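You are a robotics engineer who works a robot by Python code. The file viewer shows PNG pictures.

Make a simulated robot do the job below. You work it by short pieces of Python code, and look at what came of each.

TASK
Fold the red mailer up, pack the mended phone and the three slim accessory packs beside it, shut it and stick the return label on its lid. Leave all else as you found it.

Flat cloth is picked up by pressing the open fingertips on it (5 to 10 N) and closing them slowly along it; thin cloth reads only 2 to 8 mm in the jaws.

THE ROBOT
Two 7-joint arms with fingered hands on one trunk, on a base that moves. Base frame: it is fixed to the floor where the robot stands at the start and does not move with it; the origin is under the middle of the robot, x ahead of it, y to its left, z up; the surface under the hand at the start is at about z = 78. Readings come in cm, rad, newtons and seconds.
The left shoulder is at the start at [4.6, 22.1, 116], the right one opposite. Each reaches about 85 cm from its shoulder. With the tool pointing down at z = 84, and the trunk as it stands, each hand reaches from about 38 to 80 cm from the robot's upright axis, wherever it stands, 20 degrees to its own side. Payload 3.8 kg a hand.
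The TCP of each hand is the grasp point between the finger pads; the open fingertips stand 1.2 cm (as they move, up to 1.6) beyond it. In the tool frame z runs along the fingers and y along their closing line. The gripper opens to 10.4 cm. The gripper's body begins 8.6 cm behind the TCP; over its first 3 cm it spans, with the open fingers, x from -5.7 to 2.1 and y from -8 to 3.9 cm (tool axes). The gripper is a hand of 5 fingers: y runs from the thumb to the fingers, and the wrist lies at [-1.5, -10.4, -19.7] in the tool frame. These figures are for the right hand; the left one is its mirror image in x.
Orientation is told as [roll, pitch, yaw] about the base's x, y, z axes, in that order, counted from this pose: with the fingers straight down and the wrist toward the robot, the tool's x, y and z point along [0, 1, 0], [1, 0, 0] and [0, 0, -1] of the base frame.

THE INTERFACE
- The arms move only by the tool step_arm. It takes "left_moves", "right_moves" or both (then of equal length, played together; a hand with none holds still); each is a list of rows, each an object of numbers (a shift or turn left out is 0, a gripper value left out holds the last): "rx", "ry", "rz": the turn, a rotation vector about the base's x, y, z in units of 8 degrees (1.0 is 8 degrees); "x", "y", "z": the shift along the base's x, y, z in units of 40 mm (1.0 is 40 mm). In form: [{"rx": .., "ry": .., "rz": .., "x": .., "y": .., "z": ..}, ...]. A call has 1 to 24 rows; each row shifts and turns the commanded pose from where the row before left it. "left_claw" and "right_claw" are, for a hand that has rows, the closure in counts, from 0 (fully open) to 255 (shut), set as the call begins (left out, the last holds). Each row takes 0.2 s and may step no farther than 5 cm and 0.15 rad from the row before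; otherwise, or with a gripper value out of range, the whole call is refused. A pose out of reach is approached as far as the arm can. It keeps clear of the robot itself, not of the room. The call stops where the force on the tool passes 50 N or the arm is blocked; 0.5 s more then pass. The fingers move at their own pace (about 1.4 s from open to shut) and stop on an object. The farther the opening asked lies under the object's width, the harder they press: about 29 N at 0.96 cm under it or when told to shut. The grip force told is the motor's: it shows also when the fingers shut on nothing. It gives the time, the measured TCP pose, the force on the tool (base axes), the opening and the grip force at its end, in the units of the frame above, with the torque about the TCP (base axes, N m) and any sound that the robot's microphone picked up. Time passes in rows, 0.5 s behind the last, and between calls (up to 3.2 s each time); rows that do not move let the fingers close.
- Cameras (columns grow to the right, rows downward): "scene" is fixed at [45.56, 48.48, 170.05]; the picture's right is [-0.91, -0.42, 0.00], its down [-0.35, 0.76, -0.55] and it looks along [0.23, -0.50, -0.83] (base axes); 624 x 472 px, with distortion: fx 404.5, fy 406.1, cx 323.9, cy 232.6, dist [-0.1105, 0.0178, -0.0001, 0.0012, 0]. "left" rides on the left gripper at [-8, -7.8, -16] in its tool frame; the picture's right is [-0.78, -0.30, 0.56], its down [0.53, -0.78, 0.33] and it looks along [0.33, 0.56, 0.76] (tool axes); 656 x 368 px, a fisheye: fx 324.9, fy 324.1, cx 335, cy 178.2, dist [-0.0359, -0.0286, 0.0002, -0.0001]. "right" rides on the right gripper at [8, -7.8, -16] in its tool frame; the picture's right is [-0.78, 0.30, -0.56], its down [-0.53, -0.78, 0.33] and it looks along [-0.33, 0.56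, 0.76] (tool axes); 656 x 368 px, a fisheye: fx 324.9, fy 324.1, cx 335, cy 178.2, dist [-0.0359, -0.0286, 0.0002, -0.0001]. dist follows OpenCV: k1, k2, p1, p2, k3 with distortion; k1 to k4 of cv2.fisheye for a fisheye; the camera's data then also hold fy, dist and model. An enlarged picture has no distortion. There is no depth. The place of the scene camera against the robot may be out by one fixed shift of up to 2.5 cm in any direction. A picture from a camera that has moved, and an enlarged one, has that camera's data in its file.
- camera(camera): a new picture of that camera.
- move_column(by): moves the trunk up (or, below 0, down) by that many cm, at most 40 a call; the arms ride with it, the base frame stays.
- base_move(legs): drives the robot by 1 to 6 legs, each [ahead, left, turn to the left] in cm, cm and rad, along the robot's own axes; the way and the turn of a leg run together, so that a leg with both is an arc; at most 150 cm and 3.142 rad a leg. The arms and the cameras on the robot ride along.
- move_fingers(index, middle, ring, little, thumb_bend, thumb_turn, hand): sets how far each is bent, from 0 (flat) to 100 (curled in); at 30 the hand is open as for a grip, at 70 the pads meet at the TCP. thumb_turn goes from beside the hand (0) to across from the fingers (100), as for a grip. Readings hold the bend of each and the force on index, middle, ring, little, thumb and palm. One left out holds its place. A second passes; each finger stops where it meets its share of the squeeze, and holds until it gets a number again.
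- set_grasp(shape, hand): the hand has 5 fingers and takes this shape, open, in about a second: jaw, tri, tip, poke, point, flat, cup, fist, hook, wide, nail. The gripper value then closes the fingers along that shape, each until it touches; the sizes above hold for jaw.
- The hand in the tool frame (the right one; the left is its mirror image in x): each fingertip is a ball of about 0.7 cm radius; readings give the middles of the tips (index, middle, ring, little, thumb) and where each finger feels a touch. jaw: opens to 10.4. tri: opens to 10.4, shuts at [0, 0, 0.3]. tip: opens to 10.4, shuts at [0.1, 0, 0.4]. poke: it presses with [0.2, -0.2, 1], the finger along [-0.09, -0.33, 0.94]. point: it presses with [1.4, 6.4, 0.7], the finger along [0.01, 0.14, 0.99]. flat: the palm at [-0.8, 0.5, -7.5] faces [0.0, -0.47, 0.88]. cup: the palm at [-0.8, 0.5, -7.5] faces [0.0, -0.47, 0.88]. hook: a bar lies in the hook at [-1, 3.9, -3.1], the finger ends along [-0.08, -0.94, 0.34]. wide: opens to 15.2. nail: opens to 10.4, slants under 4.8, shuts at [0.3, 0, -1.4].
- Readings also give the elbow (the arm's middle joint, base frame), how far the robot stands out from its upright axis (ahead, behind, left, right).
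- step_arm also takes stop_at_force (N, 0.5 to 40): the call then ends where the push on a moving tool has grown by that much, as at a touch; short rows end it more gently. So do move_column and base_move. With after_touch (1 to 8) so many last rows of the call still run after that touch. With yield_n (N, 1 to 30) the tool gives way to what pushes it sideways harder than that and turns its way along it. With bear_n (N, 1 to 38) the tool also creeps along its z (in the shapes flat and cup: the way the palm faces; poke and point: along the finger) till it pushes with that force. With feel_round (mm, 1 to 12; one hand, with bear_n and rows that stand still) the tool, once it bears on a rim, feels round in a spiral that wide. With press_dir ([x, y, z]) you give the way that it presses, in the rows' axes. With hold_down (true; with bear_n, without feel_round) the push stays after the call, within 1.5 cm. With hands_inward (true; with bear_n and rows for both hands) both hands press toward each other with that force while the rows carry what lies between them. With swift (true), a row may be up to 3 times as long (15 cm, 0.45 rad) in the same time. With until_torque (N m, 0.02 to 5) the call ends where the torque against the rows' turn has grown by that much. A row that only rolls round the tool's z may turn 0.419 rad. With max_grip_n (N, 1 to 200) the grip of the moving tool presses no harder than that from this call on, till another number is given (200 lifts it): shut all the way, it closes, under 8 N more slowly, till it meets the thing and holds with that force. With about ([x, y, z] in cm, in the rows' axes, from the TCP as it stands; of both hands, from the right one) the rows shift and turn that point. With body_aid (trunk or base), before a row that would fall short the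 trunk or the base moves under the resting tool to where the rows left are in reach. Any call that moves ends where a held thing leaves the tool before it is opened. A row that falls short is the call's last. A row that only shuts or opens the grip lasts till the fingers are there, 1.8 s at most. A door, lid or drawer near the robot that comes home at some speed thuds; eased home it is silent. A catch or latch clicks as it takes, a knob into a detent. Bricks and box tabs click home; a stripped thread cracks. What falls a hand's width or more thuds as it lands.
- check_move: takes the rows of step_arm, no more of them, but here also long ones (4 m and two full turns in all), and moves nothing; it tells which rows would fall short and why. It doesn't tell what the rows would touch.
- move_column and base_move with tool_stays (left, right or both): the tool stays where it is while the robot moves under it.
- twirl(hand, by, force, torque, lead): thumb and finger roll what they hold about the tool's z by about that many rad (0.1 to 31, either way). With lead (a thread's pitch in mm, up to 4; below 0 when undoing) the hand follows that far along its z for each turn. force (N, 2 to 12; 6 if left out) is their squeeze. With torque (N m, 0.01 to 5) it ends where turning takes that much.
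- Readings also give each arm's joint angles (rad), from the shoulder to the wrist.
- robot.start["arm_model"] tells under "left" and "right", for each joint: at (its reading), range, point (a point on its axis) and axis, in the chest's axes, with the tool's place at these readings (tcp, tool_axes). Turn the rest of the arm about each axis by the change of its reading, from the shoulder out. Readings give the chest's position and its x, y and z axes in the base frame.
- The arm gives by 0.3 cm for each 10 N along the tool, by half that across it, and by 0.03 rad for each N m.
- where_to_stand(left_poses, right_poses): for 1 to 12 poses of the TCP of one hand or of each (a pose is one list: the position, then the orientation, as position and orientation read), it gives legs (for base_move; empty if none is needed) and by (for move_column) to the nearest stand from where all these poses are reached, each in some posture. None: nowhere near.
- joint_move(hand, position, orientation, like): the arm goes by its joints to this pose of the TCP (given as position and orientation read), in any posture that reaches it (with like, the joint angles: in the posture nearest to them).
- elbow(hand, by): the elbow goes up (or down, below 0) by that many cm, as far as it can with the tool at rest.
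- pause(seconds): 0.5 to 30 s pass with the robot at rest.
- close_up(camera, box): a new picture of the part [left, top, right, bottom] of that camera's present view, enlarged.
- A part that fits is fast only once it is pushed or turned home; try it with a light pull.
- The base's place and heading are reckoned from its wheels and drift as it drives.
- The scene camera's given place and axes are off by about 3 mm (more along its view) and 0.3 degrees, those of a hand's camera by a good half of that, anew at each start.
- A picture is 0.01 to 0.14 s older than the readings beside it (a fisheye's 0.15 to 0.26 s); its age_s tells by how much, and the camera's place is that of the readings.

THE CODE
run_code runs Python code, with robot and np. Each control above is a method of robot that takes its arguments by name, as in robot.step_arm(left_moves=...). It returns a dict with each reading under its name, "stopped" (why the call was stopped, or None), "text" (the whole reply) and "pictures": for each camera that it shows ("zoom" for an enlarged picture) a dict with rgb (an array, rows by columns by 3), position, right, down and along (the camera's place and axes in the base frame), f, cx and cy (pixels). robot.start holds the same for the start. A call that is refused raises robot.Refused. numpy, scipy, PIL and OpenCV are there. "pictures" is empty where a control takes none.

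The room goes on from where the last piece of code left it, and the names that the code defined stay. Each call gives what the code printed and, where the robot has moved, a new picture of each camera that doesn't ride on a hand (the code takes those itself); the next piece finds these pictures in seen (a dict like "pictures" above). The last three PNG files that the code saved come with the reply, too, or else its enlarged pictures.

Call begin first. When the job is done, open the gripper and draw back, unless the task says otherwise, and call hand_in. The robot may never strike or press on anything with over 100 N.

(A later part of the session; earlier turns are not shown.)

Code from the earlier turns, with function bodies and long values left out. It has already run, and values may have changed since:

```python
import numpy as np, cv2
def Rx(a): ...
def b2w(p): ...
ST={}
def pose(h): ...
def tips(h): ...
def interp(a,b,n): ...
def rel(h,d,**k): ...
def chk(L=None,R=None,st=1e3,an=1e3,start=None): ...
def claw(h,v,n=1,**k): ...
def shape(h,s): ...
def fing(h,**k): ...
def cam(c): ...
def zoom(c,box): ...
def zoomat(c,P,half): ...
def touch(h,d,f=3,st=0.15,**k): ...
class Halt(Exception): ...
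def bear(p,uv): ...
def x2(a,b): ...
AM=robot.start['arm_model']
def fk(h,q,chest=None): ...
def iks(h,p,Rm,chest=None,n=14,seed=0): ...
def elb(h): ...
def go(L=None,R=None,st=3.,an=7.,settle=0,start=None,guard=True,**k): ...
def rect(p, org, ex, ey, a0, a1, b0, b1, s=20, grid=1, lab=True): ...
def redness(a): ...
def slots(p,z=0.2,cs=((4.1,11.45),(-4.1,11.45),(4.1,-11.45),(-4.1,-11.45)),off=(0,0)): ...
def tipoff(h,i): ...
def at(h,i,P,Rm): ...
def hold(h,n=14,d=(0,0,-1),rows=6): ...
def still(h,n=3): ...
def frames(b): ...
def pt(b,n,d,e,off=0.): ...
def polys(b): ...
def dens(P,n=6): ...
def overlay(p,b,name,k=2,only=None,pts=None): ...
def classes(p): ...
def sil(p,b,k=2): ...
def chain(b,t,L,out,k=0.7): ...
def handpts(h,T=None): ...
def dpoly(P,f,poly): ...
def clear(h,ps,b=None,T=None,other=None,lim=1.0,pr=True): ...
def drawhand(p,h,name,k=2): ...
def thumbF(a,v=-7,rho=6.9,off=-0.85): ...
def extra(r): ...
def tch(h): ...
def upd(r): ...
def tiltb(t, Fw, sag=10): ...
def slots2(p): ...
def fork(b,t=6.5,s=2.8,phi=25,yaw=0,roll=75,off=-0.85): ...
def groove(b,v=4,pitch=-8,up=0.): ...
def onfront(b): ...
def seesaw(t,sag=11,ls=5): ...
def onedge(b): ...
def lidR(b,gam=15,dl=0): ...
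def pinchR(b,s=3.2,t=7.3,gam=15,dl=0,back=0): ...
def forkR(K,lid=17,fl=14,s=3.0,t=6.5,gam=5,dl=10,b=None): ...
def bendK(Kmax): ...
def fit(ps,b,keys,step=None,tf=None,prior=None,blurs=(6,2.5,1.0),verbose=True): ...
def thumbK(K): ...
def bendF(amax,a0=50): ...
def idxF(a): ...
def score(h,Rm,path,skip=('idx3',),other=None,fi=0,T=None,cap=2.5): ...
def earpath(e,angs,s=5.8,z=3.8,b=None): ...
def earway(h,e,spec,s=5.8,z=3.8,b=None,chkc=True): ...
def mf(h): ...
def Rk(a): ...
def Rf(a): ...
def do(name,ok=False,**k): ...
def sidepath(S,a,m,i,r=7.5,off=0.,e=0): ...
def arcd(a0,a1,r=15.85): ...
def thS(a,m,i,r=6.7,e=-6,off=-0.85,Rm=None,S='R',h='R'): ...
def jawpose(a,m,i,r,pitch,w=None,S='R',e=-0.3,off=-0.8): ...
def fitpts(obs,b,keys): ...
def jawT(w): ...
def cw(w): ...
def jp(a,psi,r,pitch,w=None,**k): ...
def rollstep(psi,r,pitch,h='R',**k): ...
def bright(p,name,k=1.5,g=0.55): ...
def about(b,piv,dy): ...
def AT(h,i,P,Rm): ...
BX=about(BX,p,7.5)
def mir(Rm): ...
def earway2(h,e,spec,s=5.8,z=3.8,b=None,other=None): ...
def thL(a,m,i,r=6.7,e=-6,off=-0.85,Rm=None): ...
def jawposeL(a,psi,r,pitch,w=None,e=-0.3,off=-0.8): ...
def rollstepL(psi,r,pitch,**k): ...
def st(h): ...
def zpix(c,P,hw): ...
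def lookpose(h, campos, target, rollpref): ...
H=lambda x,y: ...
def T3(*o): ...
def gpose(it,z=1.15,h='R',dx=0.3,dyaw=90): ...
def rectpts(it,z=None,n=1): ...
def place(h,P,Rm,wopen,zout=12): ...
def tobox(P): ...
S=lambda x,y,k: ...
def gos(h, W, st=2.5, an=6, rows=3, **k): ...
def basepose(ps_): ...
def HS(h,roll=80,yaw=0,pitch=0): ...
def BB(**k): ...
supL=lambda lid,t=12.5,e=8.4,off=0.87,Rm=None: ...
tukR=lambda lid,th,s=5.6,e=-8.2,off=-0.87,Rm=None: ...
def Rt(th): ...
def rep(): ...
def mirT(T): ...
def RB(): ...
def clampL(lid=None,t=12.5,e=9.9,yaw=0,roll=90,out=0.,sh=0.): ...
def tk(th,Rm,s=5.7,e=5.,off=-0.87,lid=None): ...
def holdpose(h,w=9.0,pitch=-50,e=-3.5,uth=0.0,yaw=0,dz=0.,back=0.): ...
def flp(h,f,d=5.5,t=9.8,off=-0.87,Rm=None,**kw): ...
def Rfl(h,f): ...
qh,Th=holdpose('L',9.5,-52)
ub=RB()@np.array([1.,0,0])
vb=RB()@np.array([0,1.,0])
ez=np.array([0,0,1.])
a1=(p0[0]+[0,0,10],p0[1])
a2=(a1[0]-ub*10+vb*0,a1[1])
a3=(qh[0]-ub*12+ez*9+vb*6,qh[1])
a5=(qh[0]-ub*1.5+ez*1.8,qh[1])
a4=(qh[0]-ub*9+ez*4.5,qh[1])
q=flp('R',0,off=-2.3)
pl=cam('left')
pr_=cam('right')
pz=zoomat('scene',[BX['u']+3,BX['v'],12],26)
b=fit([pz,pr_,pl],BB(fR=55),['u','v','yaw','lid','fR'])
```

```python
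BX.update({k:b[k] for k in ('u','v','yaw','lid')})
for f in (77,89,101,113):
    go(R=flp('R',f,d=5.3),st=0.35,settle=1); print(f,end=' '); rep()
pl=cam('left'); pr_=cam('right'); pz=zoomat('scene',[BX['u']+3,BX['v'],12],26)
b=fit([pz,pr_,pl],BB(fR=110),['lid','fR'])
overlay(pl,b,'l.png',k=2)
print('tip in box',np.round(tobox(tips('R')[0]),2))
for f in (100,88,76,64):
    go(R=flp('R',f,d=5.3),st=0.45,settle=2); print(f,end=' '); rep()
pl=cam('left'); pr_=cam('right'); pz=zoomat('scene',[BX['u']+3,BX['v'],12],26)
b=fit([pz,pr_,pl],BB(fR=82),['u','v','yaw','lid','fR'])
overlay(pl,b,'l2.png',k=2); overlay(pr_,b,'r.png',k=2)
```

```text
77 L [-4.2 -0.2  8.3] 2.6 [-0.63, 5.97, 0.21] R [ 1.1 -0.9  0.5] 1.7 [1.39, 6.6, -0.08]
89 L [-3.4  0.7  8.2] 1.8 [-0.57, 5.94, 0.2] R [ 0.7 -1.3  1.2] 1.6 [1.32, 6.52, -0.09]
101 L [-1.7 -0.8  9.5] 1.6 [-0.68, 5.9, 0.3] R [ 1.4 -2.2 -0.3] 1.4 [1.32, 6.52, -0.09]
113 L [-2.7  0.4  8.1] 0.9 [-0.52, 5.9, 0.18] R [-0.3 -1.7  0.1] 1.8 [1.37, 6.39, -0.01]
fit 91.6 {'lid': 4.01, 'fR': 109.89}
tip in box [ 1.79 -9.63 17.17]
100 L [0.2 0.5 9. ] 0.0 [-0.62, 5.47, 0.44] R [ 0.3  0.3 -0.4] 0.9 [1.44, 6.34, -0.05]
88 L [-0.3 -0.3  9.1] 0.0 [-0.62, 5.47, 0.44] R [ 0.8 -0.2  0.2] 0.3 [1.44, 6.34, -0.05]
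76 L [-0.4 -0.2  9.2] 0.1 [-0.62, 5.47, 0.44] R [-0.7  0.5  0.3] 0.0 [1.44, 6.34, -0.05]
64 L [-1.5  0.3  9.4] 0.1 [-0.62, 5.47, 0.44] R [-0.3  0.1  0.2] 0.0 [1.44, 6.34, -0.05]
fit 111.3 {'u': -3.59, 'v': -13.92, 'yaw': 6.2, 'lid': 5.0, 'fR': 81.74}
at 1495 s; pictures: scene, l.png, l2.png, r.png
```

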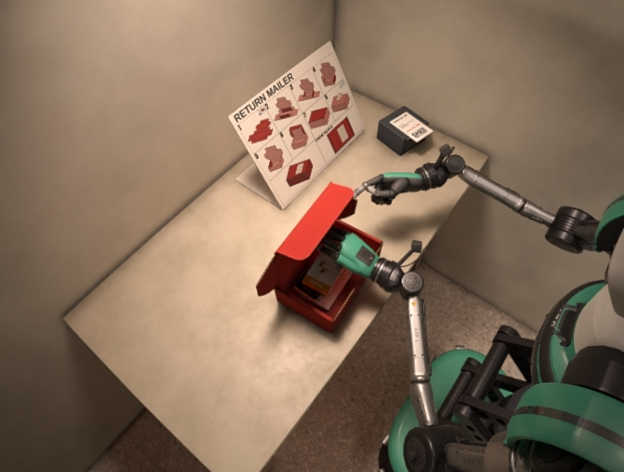

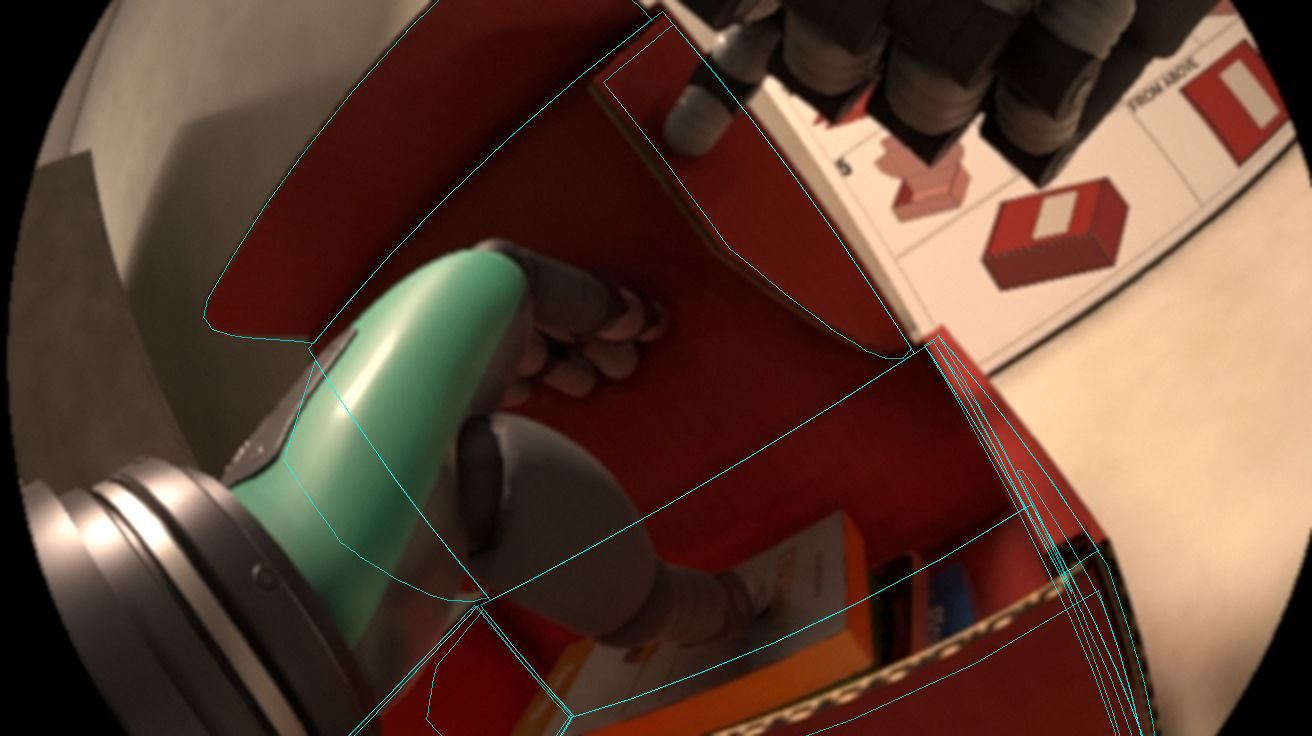

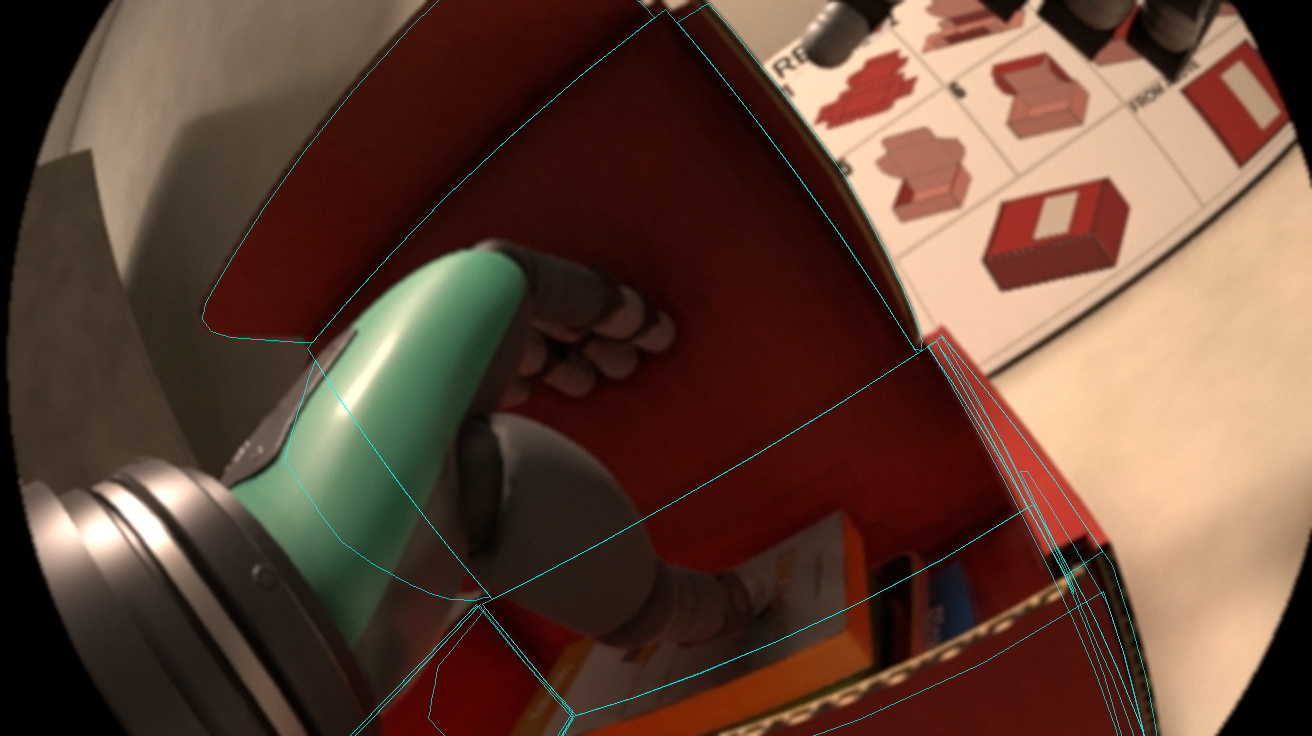

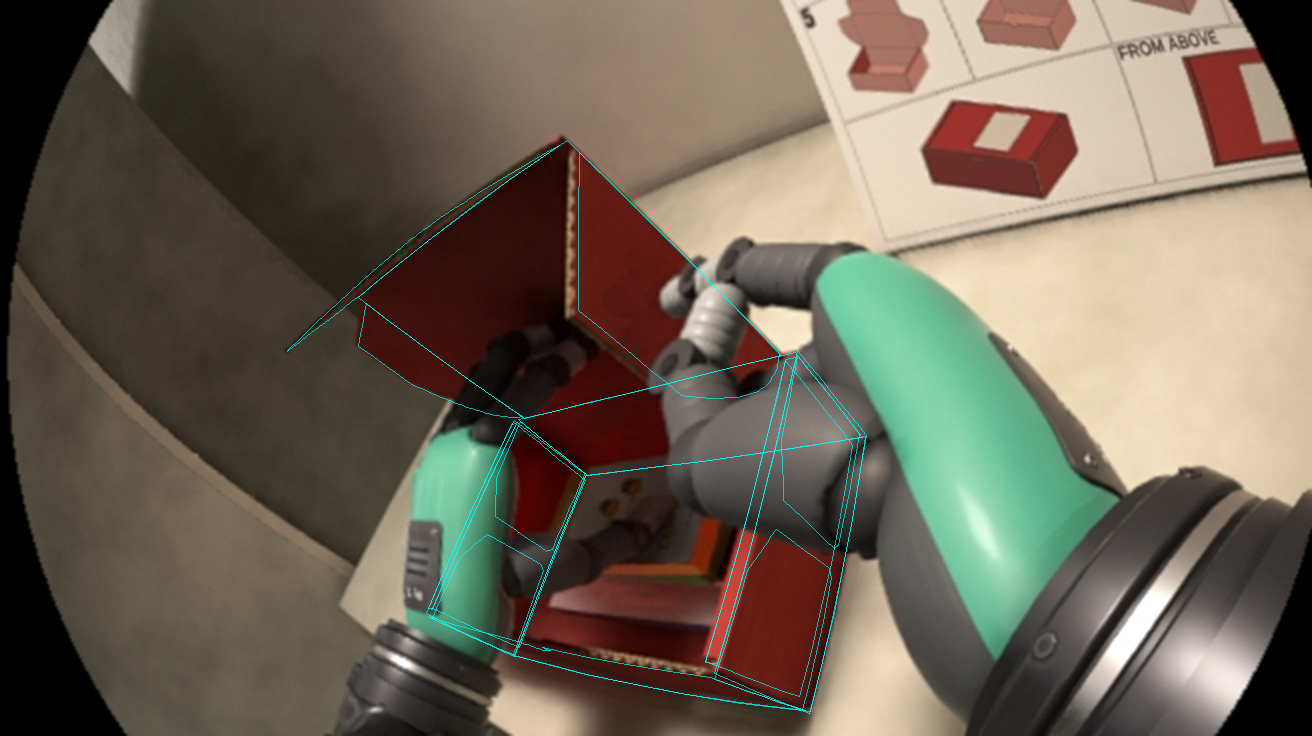

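```python
BX.update({k:b[k] for k in ('u','v','yaw','lid')})
go(R=[flp('R',f,d=5.3) for f in (80,92,104,112,118)],st=0.4,settle=3); rep(); print('tip in box',np.round(tobox(tips('R')[0]),2))
go(R=[flp('R',f,d=5.3) for f in (104,90,78,64)],st=0.45,settle=2)
pl=cam('left'); pr_=cam('right'); pz=zoomat('scene',[BX['u']+3,BX['v'],12],26)
b=fit([pz,pr_,pl],BB(fR=86),['u','v','yaw','lid','fR'])
overlay(pl,b,'l2.png',k=2); overlay(pr_,b,'r.png',k=2)
```

```text
L [-0.8  1.3  9. ] 0.0 [-0.62, 5.47, 0.44] R [ 0.2 -2.2 -0.1] 1.7 [1.49, 6.41, -0.02]
tip in box [ 2.34 -9.53 17.16]
fit 112.8 {'u': -3.59, 'v': -13.95, 'yaw': 6.12, 'lid': 5.15, 'fR': 86.33}
at 1505 s; pictures: scene, l2.png, r.png
```

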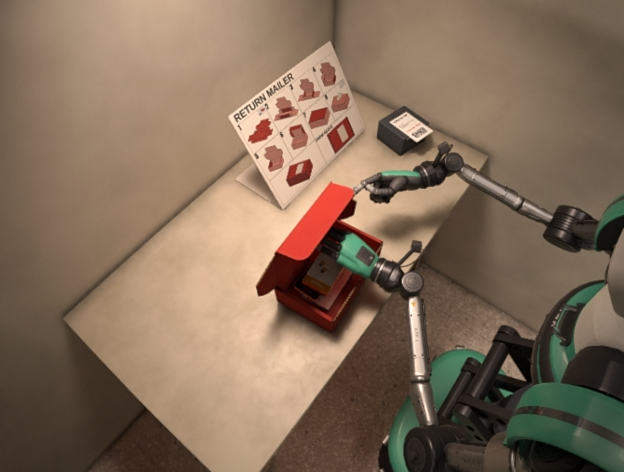

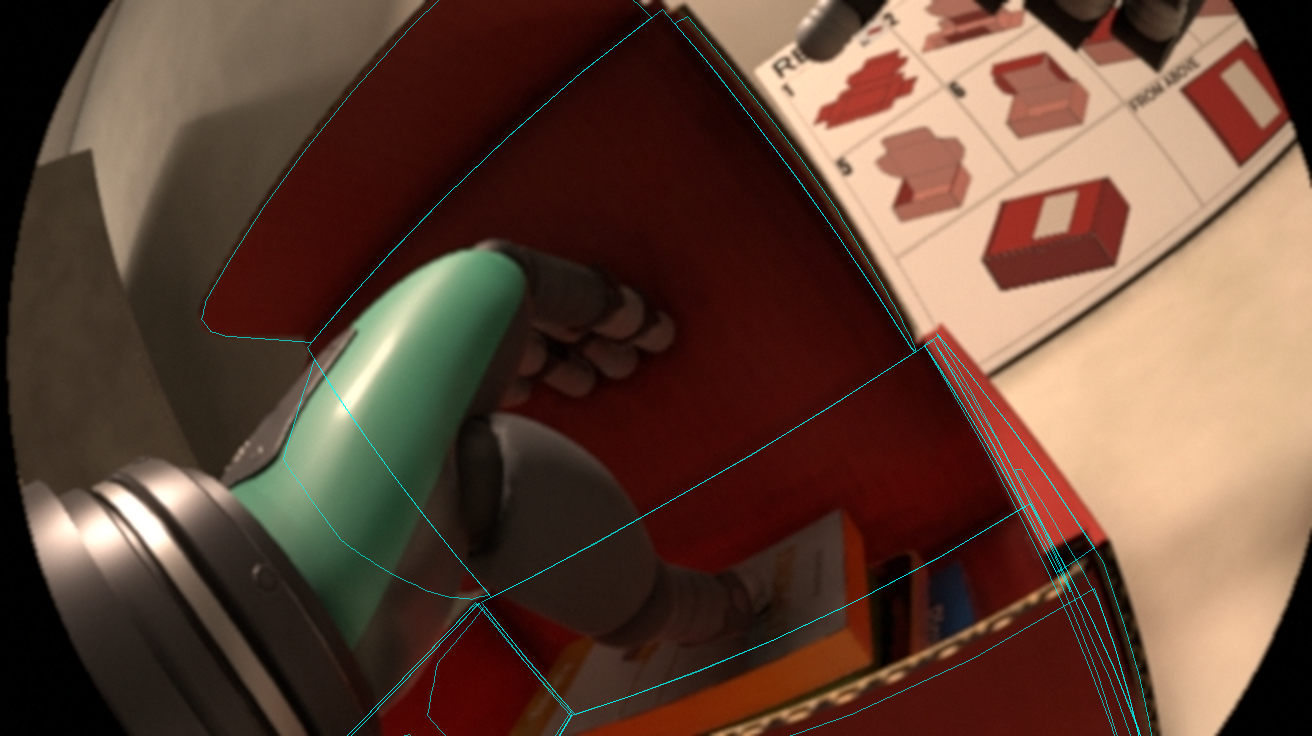

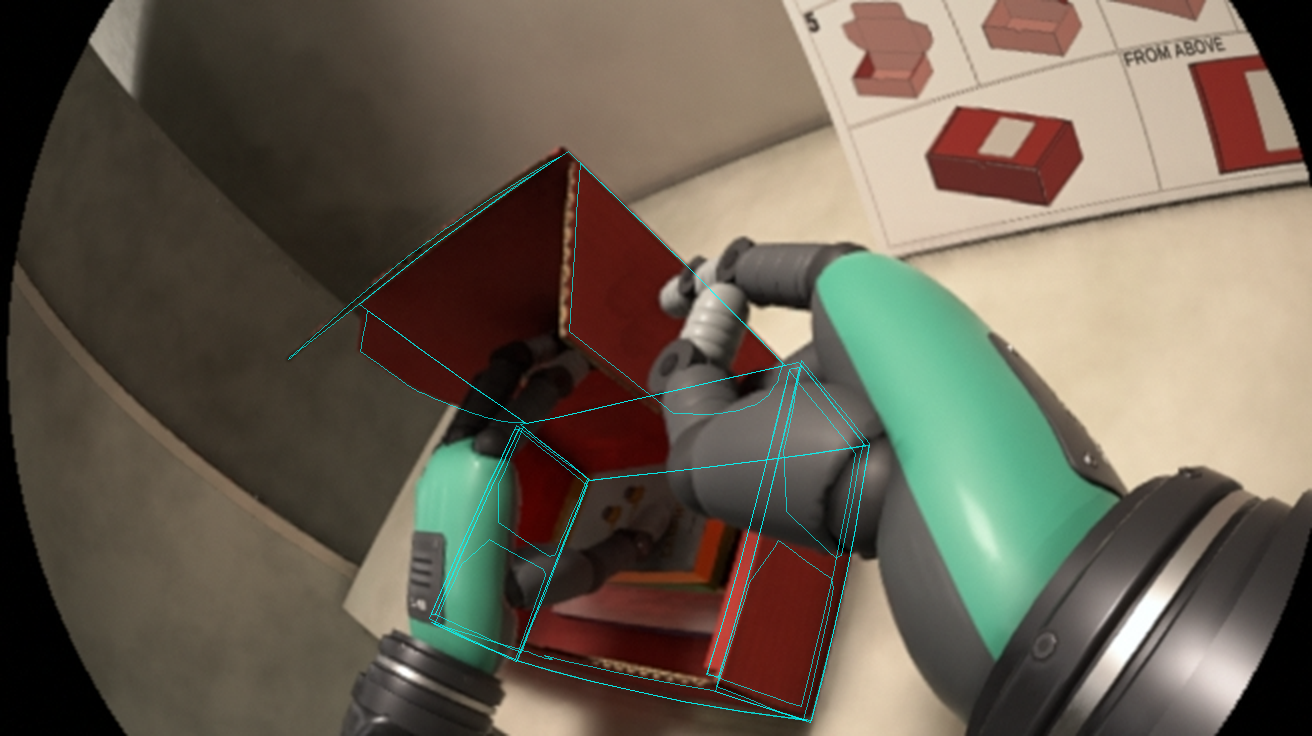

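```python
BX.update(b); BX['lid']=5.5
rel('R',-vb*6+ez*2,st=1.5)
pL=pose('L'); go(L=(pL[0]+ez*1.2-ub*0.3,None),st=0.4); go(L=(pL[0]+ez*2.5-ub*2,None),st=0.8); go(L=(pL[0]+ez*5.3-ub*9,None),st=1.5)
gos('L',[a3]); shape('L','point'); fing('L',thumb_bend=100); print(ST['left_fingertips'])
q=flp('L',0,off=-2.3); l3=(q[0]+vb*2.5,q[1]); l2=(l3[0]+ez*10,q[1]); l1=(l2[0]-ub*12,q[1])
p0=pose('L')
for a,c in [(p0,l1),(l1,l2),(l2,l3),(l3,q)]:
    for x in interp(a,c,4): clear('L',x,BX,lim=1.8)
print(chk(L=[l1,l2,l3,q]+[flp('L',f) for f in (0,30,60,90,120)])[:100])
```

```text
[[-1.42, 6.26, 0.03], [0.97, -0.68, -5.71], [2.56, -1.0, -6.2], [3.64, -1.02, -6.66], [-1.83, 3.52, -3.44]]
    L [-13.2  -8.   21.4] 
    L [-13.6  -3.7  23. ] 
    L [-13.9   0.6  24.7] 
    L [-14.3   4.9  26.3] 
    L [-11.3   5.2  26.3] 
    L [-8.3  5.5 26.3] 
    L [-5.3  5.8 26.3] 
    L [-2.3  6.1 26.3] 
    L [-2.3  6.1 23.8] 
    L [-2.3  6.1 21.3] 
    L [-2.3  6.1 18.8] 
    L [-2.3  6.1 16.3] 
    L [-2.2  5.5 16.3] fL/idx3:1.58
    L [-2.2  4.9 16.3] fL/idx3:1.48
    L [-2.1  4.2 16.3] fL/idx3:1.47
    L [-2.1  3.6 16.3] fL/th3:1.4 fL/idx3:1.47
left hand would fall short: row 1, 2 (row 1: joint 4 at its end (1 is at the shoulder); short by 15.
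at 1517 s; pictures: scene
```

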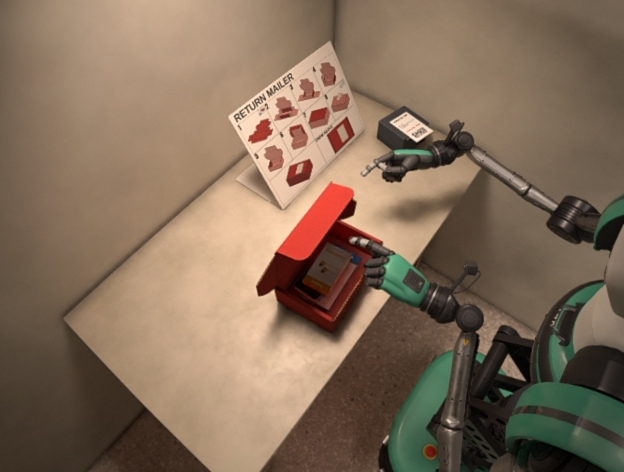

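```python
print(ST['left_joint angles'])
print(chk(L=[l1,l2,l3,q])[:600])
print(chk(L=[a2,l2,l3,q])[:600])
print(chk(L=[a2,l2,l3,q],st=8,an=20)[:600])
print([ (j['range']) for j in AM['left']['joints']] if 'joints' in AM['left'] else AM['left'].keys())
```

```text
[0.253, 0.405, -0.878, 2.342, -0.972, -1.264, 1.04]
left hand would fall short: row 1, 2 (row 1: joint 4 at its end (1 is at the shoulder); short by 15.0 cm and 1.292 rad; another posture of the arm reaches the last pose; with body_aid the robot looks for a place from which the rows are in reach) | left fingertips at the last pose, as now bent (base frame): [[75.2, 20.5, 95.7], [69.4, 27.8, 94.8], [69.3, 28.7, 93.4], [69.4, 29.4, 92.4], [73.0, 24.2, 97.0]]
every row is in reach | left fingertips at the last pose, as now bent (base frame): [[75.2, 20.5, 95.7], [69.4, 27.8, 94.8], [69.3, 28.7, 93.4], [69.4, 29.4, 92.4], [73.0, 24.2, 97.0]]
every row is in reach | left fingertips at the last pose, as now bent (base frame): [[75.2, 20.5, 95.7], [69.4, 27.8, 94.8], [69.3, 28.7, 93.4], [69.4, 29.4, 92.4], [73.0, 24.2, 97.0]]
dict_keys(['at', 'range', 'point', 'axis', 'slides', 'tcp', 'tool_axes'])
at 1517 s; pictures: scene
```

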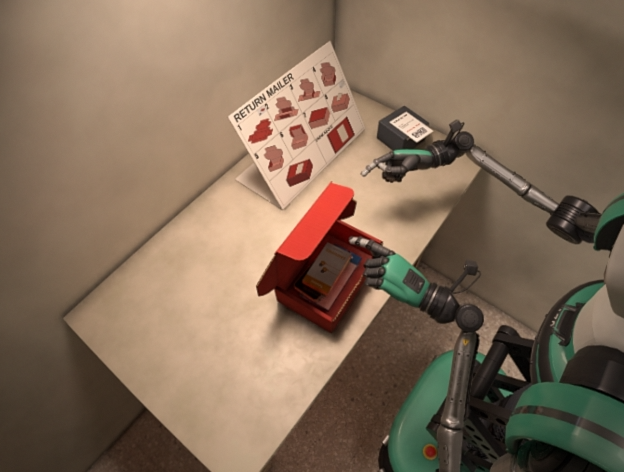

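```python
print(np.round(AM['left']['range'],2).tolist())
p0=pose('L')
for a,c in [(p0,a2),(a2,l2)]:
    for x in interp(a,c,5): clear('L',x,BX,lim=2.5)
gos('L',[a2,l2,l3]); print(b2w(ST['left_elbow']).round(1),ST['left_joint angles'])
shape('R','jaw'); claw('R',cw(9.5),n=2)
qh,Th=holdpose('R',9.5,-52,e=3.5)
p0=pose('R')
r2=(pt(BX,'base',-4,-15,0)*[1,1,0]+[0,0,29],HS('R',85)); r1=(p0[0]+ez*10,p0[1])
r3=(qh[0]-ub*11+ez*8-vb*6,qh[1]); r4=(qh[0]-ub*9+ez*4.5,qh[1]); r5=(qh[0]-ub*1.5+ez*1.8,qh[1])
for a,c in [(p0,r1),(r1,r2),(r2,r3),(r3,r4),(r4,r5)]:
    for x in interp(a,c,4): clear('R',x,BX,other=pose('L'),lim=1.8)
print(chk(R=[r1,r2,r3,r4,r5,qh])[:300])
```

```text
[[-1.15, 2.97], [-0.4, 2.57], [-2.57, 2.57], [0.03, 2.51], [-2.86, 2.86], [-2.01, 2.01], [-3.0, 3.0]]
    L [-11.9  -9.7  21.9] 
    L [-10.9  -7.1  24. ] 
    L [-10.   -4.6  26.1] 
    L [-9.  -2.  28.1] 
    L [-8.   0.5 30.2] 
    L [-6.9  1.7 29.5] 
    L [-5.7  2.8 28.7] 
    L [-4.6  3.9 27.9] 
    L [-3.5  5.  27.1] 
    L [-2.3  6.1 26.3] 
elbow lowered [-53.  26.  19.] [-54.  18.  12.]
elbow lowered [-53.  23.  15.] [-52.  10.   9.]
[-44.4  15.3  13.1] [0.428, 0.374, 0.262, 1.464, 1.531, -1.234, 0.227]
    R [ -4.9 -34.2  20.4] 
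    R [ -4.9 -34.2  22.9] 
    R [ -4.9 -34.2  25.4] 
    R [ -4.9 -34.2  27.9] 
    R [ -5.2 -33.   28.2] 
    R [ -5.4 -31.8  28.5] 
    R [ -5.7 -30.5  28.7] 
    R [ -6.  -29.3  29. ] 
    R [ -7.3 -26.3  26.5] 
    R [ -8.7 -23.3  23.9] tuck/mid3:0.81 tuck/ring3:1.42 tuck/idx3:1.43
    R [-10.  -20.2  21.4] 
    R [-11.4 -17.2  18.9] 
    R [-11.  -15.7  18. ] 
    R [-10.7 -14.1  17.1] 
    R [-10.3 -12.6  16.2] 
    R [-10.  -11.   15.4] 
    R [ -8.1 -10.9  14.7] F/th3:1.63
    R [ -6.2 -10.7  14. ] 
    R [ -4.4 -10.5  13.3] 
    R [ -2.5 -10.3  12.7] lid/mid3:1.36 lid/idx3:1.39 lid/ring3:1.55
every row is in reach | right fingertips at the last pose, as now bent (base frame): [[71.0, 8.2, 93.1], [70.9, 6.5, 93.1], [70.4, 4.9, 93.4], [68.8, 3.5, 94.4], [64.1, 8.4, 84.4]]
at 1532 s; pictures: scene
```

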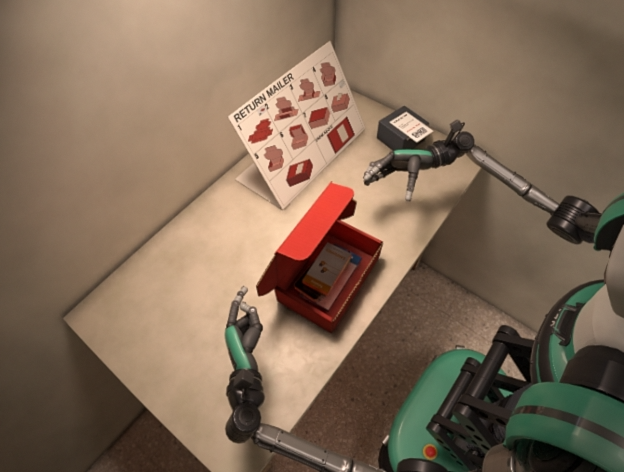

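```python
m=interp(r2,r3,2)[0]; r25=(m[0]-ub*2.5+ez*0.5,m[1])
for a,c in [(r2,r25),(r25,r3)]:
    for x in interp(a,c,4): clear('R',x,BX,other=pose('L'),lim=3)
t=chk(R=[r1,r2,r25,r3,r4,r5,qh]); print(t[:200])
if t.startswith('every'):
    gos('R',[r1,r2,r25,r3]); print(b2w(ST['right_elbow']).round(1),ST['right_joint angles'])
    gos('R',[r4]); go(R=r5,st=1.2); still('R',2); st('R')
    pl=cam('left'); pr_=cam('right'); pz=zoomat('scene',[BX['u']+3,BX['v'],12],26)
    b=fit([pz,pr_,pl],BX,['u','v','yaw','lid','tuck','fL'])
    overlay(pl,b,'l.png',k=2); overlay(pr_,b,'r.png',k=2); overlay(pz,b,'ov.png',k=1)
```

```text
R [ -7.3 -27.8  27.9] 
    R [ -8.6 -26.4  26.7] 
    R [ -9.9 -24.9  25.6] tuck/mid3:2.74
    R [-11.2 -23.5  24.4] 
    R [-11.2 -21.9  23. ] tuck/mid3:2.87
    R [-11.3 -20.4  21.6] 
    R [-11.3 -18.8  20.2] 
    R [-11.4 -17.2  18.9] 
every row is in reach | right fingertips at the last pose, as now bent (base frame): [[71.1, 8.2, 93.1], [70.9, 6.5, 93.1], [70.4, 4.9, 93.4], [68.8, 3.5, 94.4], [64.1, 8.4, 84.4]]
[-50.6 -45.3   9.5] [0.225, 0.243, -0.84, 2.217, -0.883, -0.981, 0.925]
[ -2.47 -10.27  12.73] w 9.63 [-0.6  0.2 -0.1] [0.0, 0.0, 0.0, 0.0, 0.0, 0.0]
fit 44.5 {'u': -3.56, 'v': -13.75, 'yaw': 5.35, 'lid': 5.14, 'tuck': 70.94, 'fL': 4.86}
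at 1545 s; pictures: scene, l.png, r.png, ov.png
```

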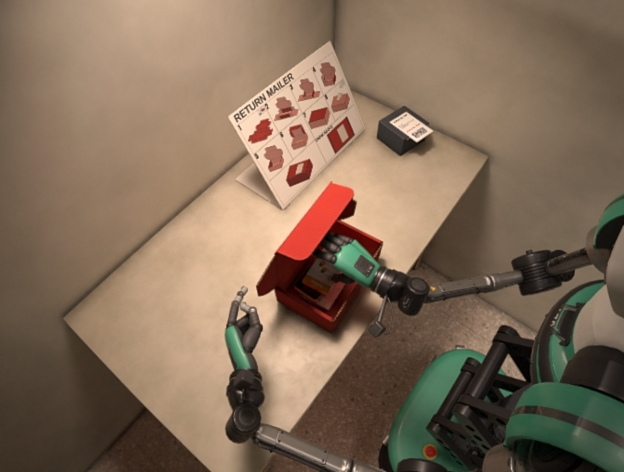

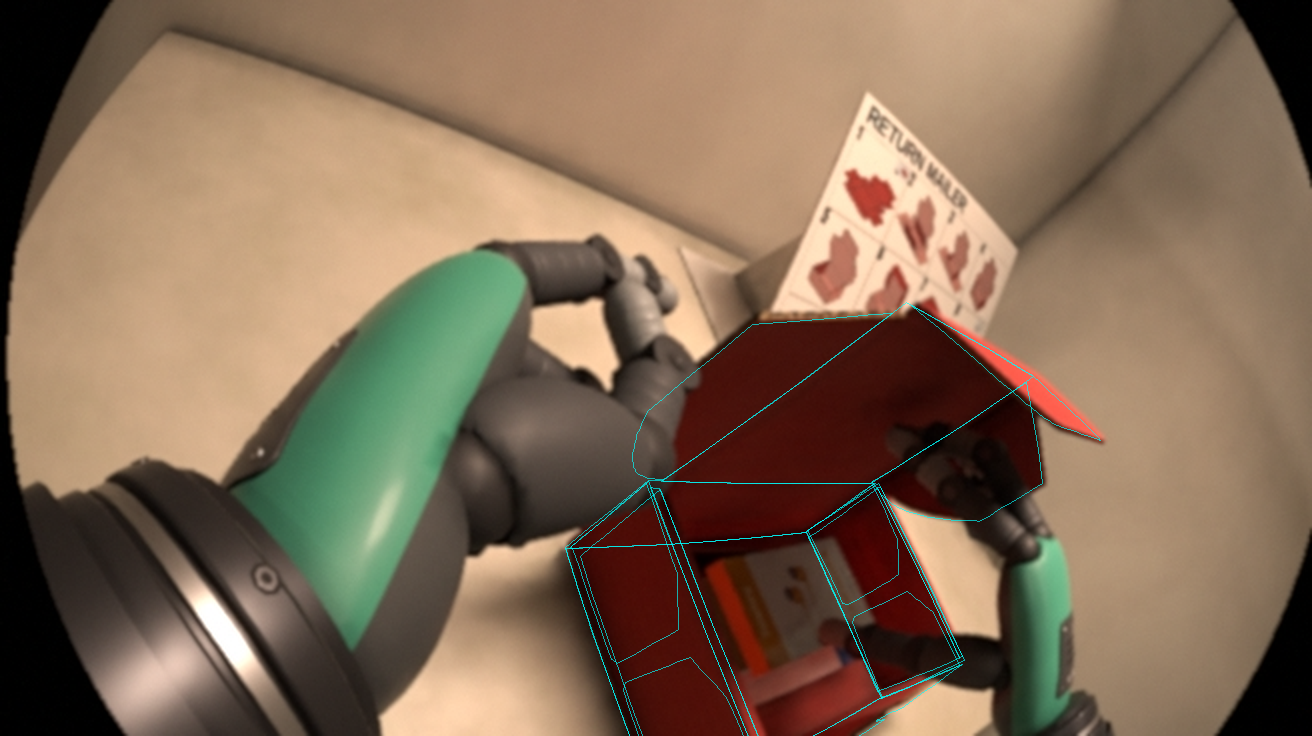

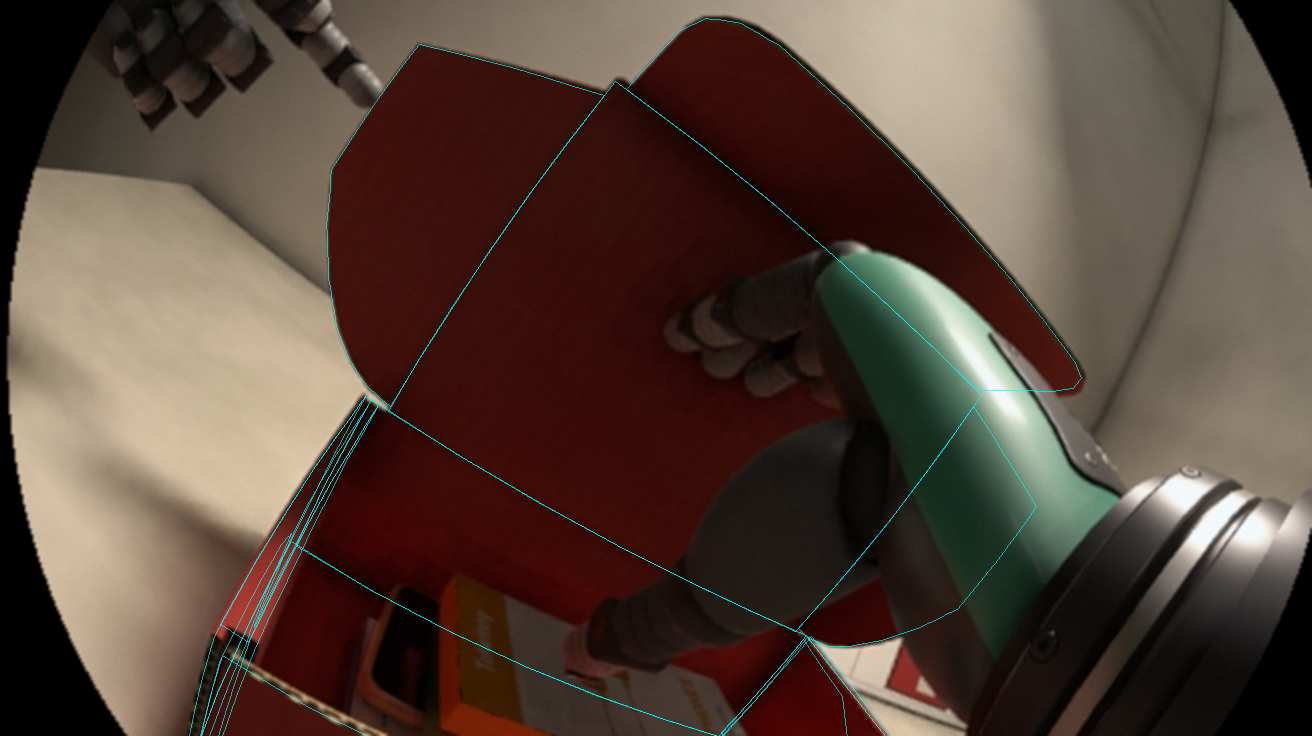

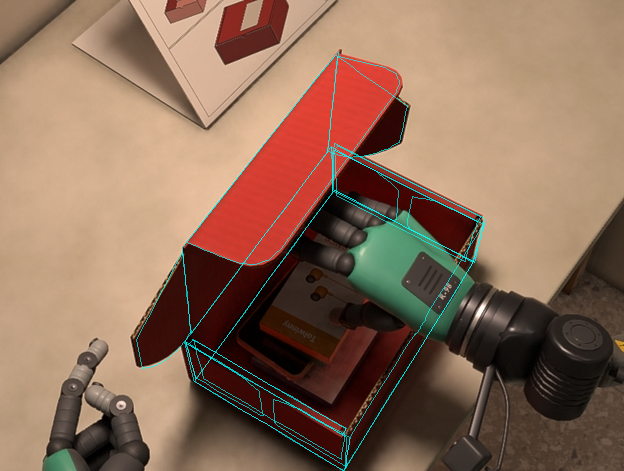

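```python
BX.update(b); qh,Th=holdpose('R',9.5,-52,e=3.5)
go(R=(qh[0]+ub*0.15+ez*0.7,qh[1]),st=0.6); still('R',2); st('R')
touch('R',[0,0,-1.8],f=3,st=0.15); print(np.round(tobox(tips('R')[4]),2))
hold('R',9,rows=8); st('R')
go(L=flp('L',0,off=-2.0),st=1.0)
BX['lid']=6.5
for f in (5,17,29,41,53,65):
    go(L=flp('L',f,d=5.4),st=0.35,settle=1); print(f,end=' '); rep()
pl=cam('left'); pr_=cam('right'); pz=zoomat('scene',[BX['u']+3,BX['v'],12],26)
b=fit([pz,pr_,pl],BB(fL=60),['u','v','yaw','lid','fL'])
overlay(pl,b,'l.png',k=2); overlay(pr_,b,'r.png',k=2); overlay(pz,b,'ov.png',k=1)
```

```text
[ -0.75 -10.02  11.43] w 9.46 [-0.3  0.8 -0.4] [0.4, 0.2, 0.0, 0.1, 0.1, 0.0]
[step_arm] stopped in row 8 (right hand): touch
  off R [-0.14  0.13  1.02] 0.3 deg
[-0.18  3.58  6.17]
[-0.93 -9.95  9.99] w 8.95 [-2.3 -2.   7.1] [0.0, 0.1, 0.0, 0.1, 7.2, 0.0]
5 L [ 0.1 -0.2 -0.1] 0.9 [-1.42, 6.26, 0.03] R [-2.8 -1.1  8.1] 0.6 [0.6, 5.28, 0.46]
17 L [1.1 0.2 1. ] 1.4 [-1.37, 6.52, -0.13] R [-3.1 -0.6  8.4] 1.1 [0.61, 5.38, 0.4]
29 L [1.6 1.  1.1] 2.5 [-1.37, 6.58, -0.11] R [-4.5 -1.3  7.6] 4.4 [0.63, 5.6, 0.32]
41 L [2.3 1.2 1. ] 2.2 [-1.37, 6.58, -0.11] R [-6.1 -1.3  8.2] 4.1 [0.55, 6.04, 0.2]
53 L [1.5 0.9 0.1] 2.0 [-1.37, 6.58, -0.11] R [-4.2 -1.7  9. ] 3.6 [0.62, 5.84, 0.15]
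65 L [1.  2.1 0.1] 1.9 [-1.37, 6.58, -0.11] R [-3.4 -1.7  9.6] 3.0 [0.62, 5.84, 0.15]
fit 80.3 {'u': -4.05, 'v': -13.79, 'yaw': 5.37, 'lid': 2.59, 'fL': 62.68}
at 1564 s; pictures: scene, l.png, r.png, ov.png
```

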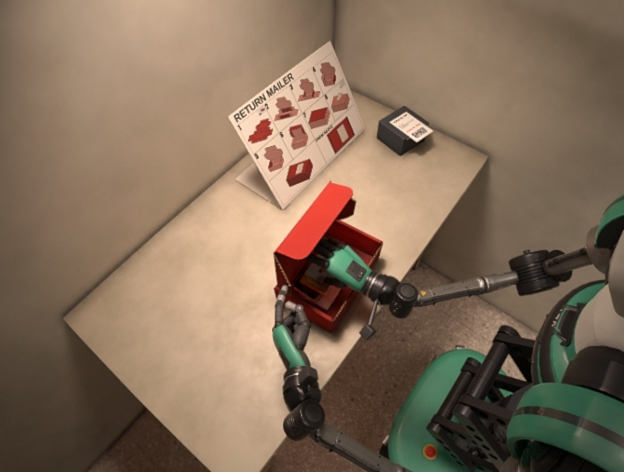

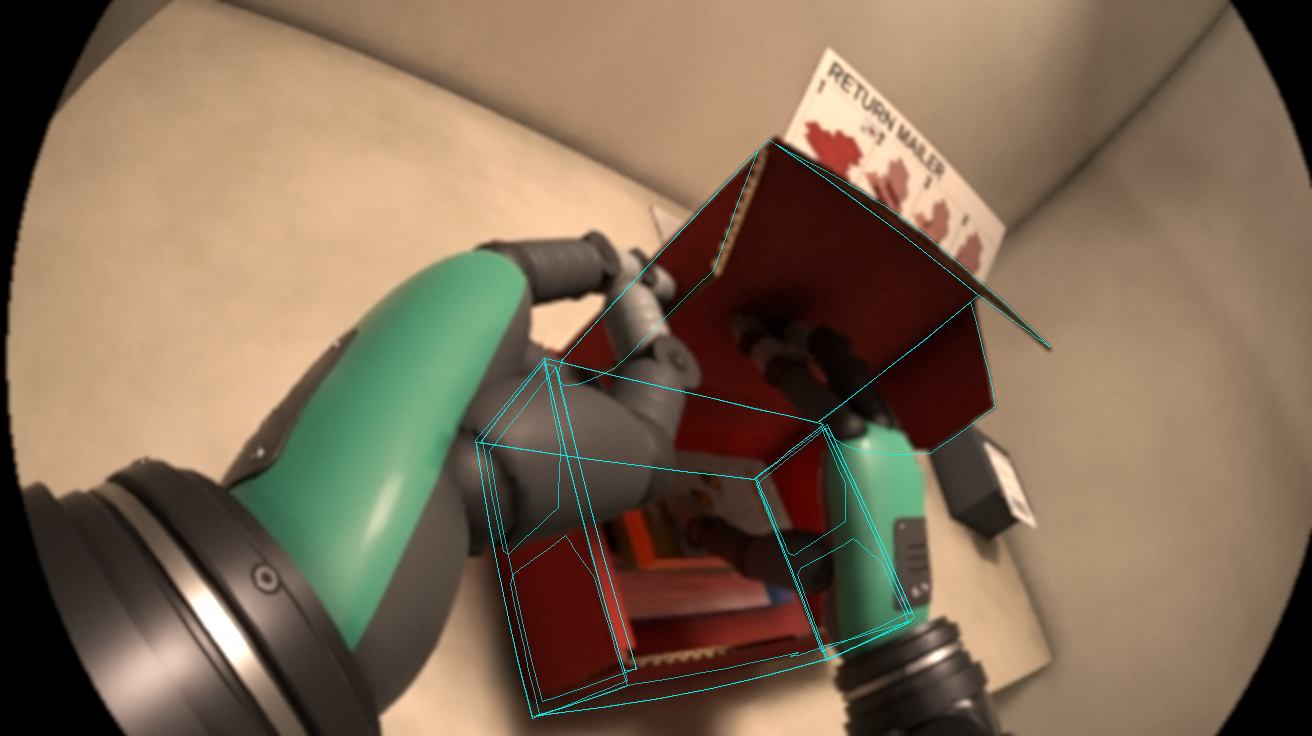

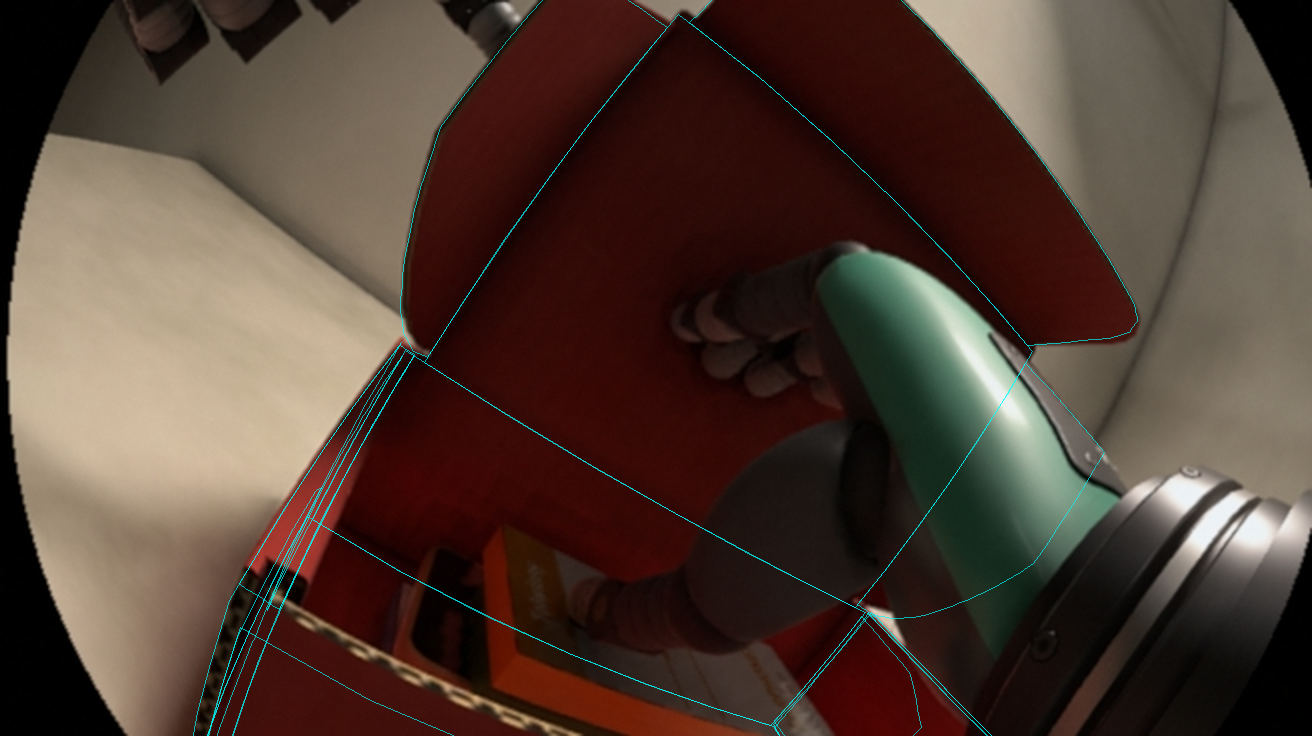

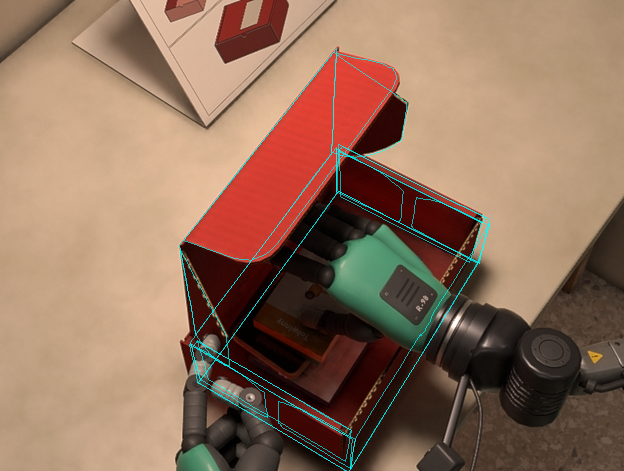

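```python
BX['lid']=5.2
for f in (77,89,101,110,116):
    go(L=flp('L',f,d=5.3),st=0.35,settle=1); print(f,end=' '); rep()
print('tip in box',np.round(tobox(tips('L')[0]),2))
go(L=[flp('L',f,d=5.3) for f in (104,90,78,64)],st=0.45,settle=2); rep()
rel('L',vb*3,st=1.0); still('L',3)
pl=cam('left'); pr_=cam('right'); pz=zoomat('scene',[BX['u']+3,BX['v'],12],26)
b=fit([pz,pr_,pl],BB(fL=85),['u','v','yaw','lid','fL'])
overlay(pl,b,'l.png',k=2); overlay(pr_,b,'r.png',k=2); overlay(pz,b,'ov.png',k=1)
```

```text
77 L [ 0.4  1.4 -0.8] 1.8 [-1.27, 6.52, -0.15] R [-0.9 -1.3  9.3] 1.6 [0.62, 5.84, 0.15]
89 L [ 0.2  2.  -1. ] 1.7 [-1.32, 6.46, 0.08] R [-1.1 -0.3  9.4] 0.0 [0.58, 5.65, 0.41]
101 L [-0.4  1.8  2. ] 1.9 [-1.4, 6.37, 0.05] R [ 0.2 -1.2  9. ] 0.0 [0.57, 5.5, 0.4]
110 L [-0.6  1.8  0.3] 1.9 [-1.4, 6.37, 0.05] R [0.4 0.1 8.6] 0.3 [0.57, 5.5, 0.4]
116 L [-0.5  2.1  0.5] 1.8 [-1.4, 6.37, 0.05] R [ 0.4 -0.7  8.7] 0.0 [0.57, 5.5, 0.4]
tip in box [ 2.31  9.68 17.24]
L [ 0.6  0.4 -0.5] 0.0 [-1.42, 6.23, 0.0] R [-0.7  0.5  8.5] 0.0 [0.57, 5.5, 0.4]
fit 57.9 {'u': -4.12, 'v': -13.78, 'yaw': 5.58, 'lid': 2.53, 'fL': 78.19}
at 1578 s; pictures: scene, l.png, r.png, ov.png
```

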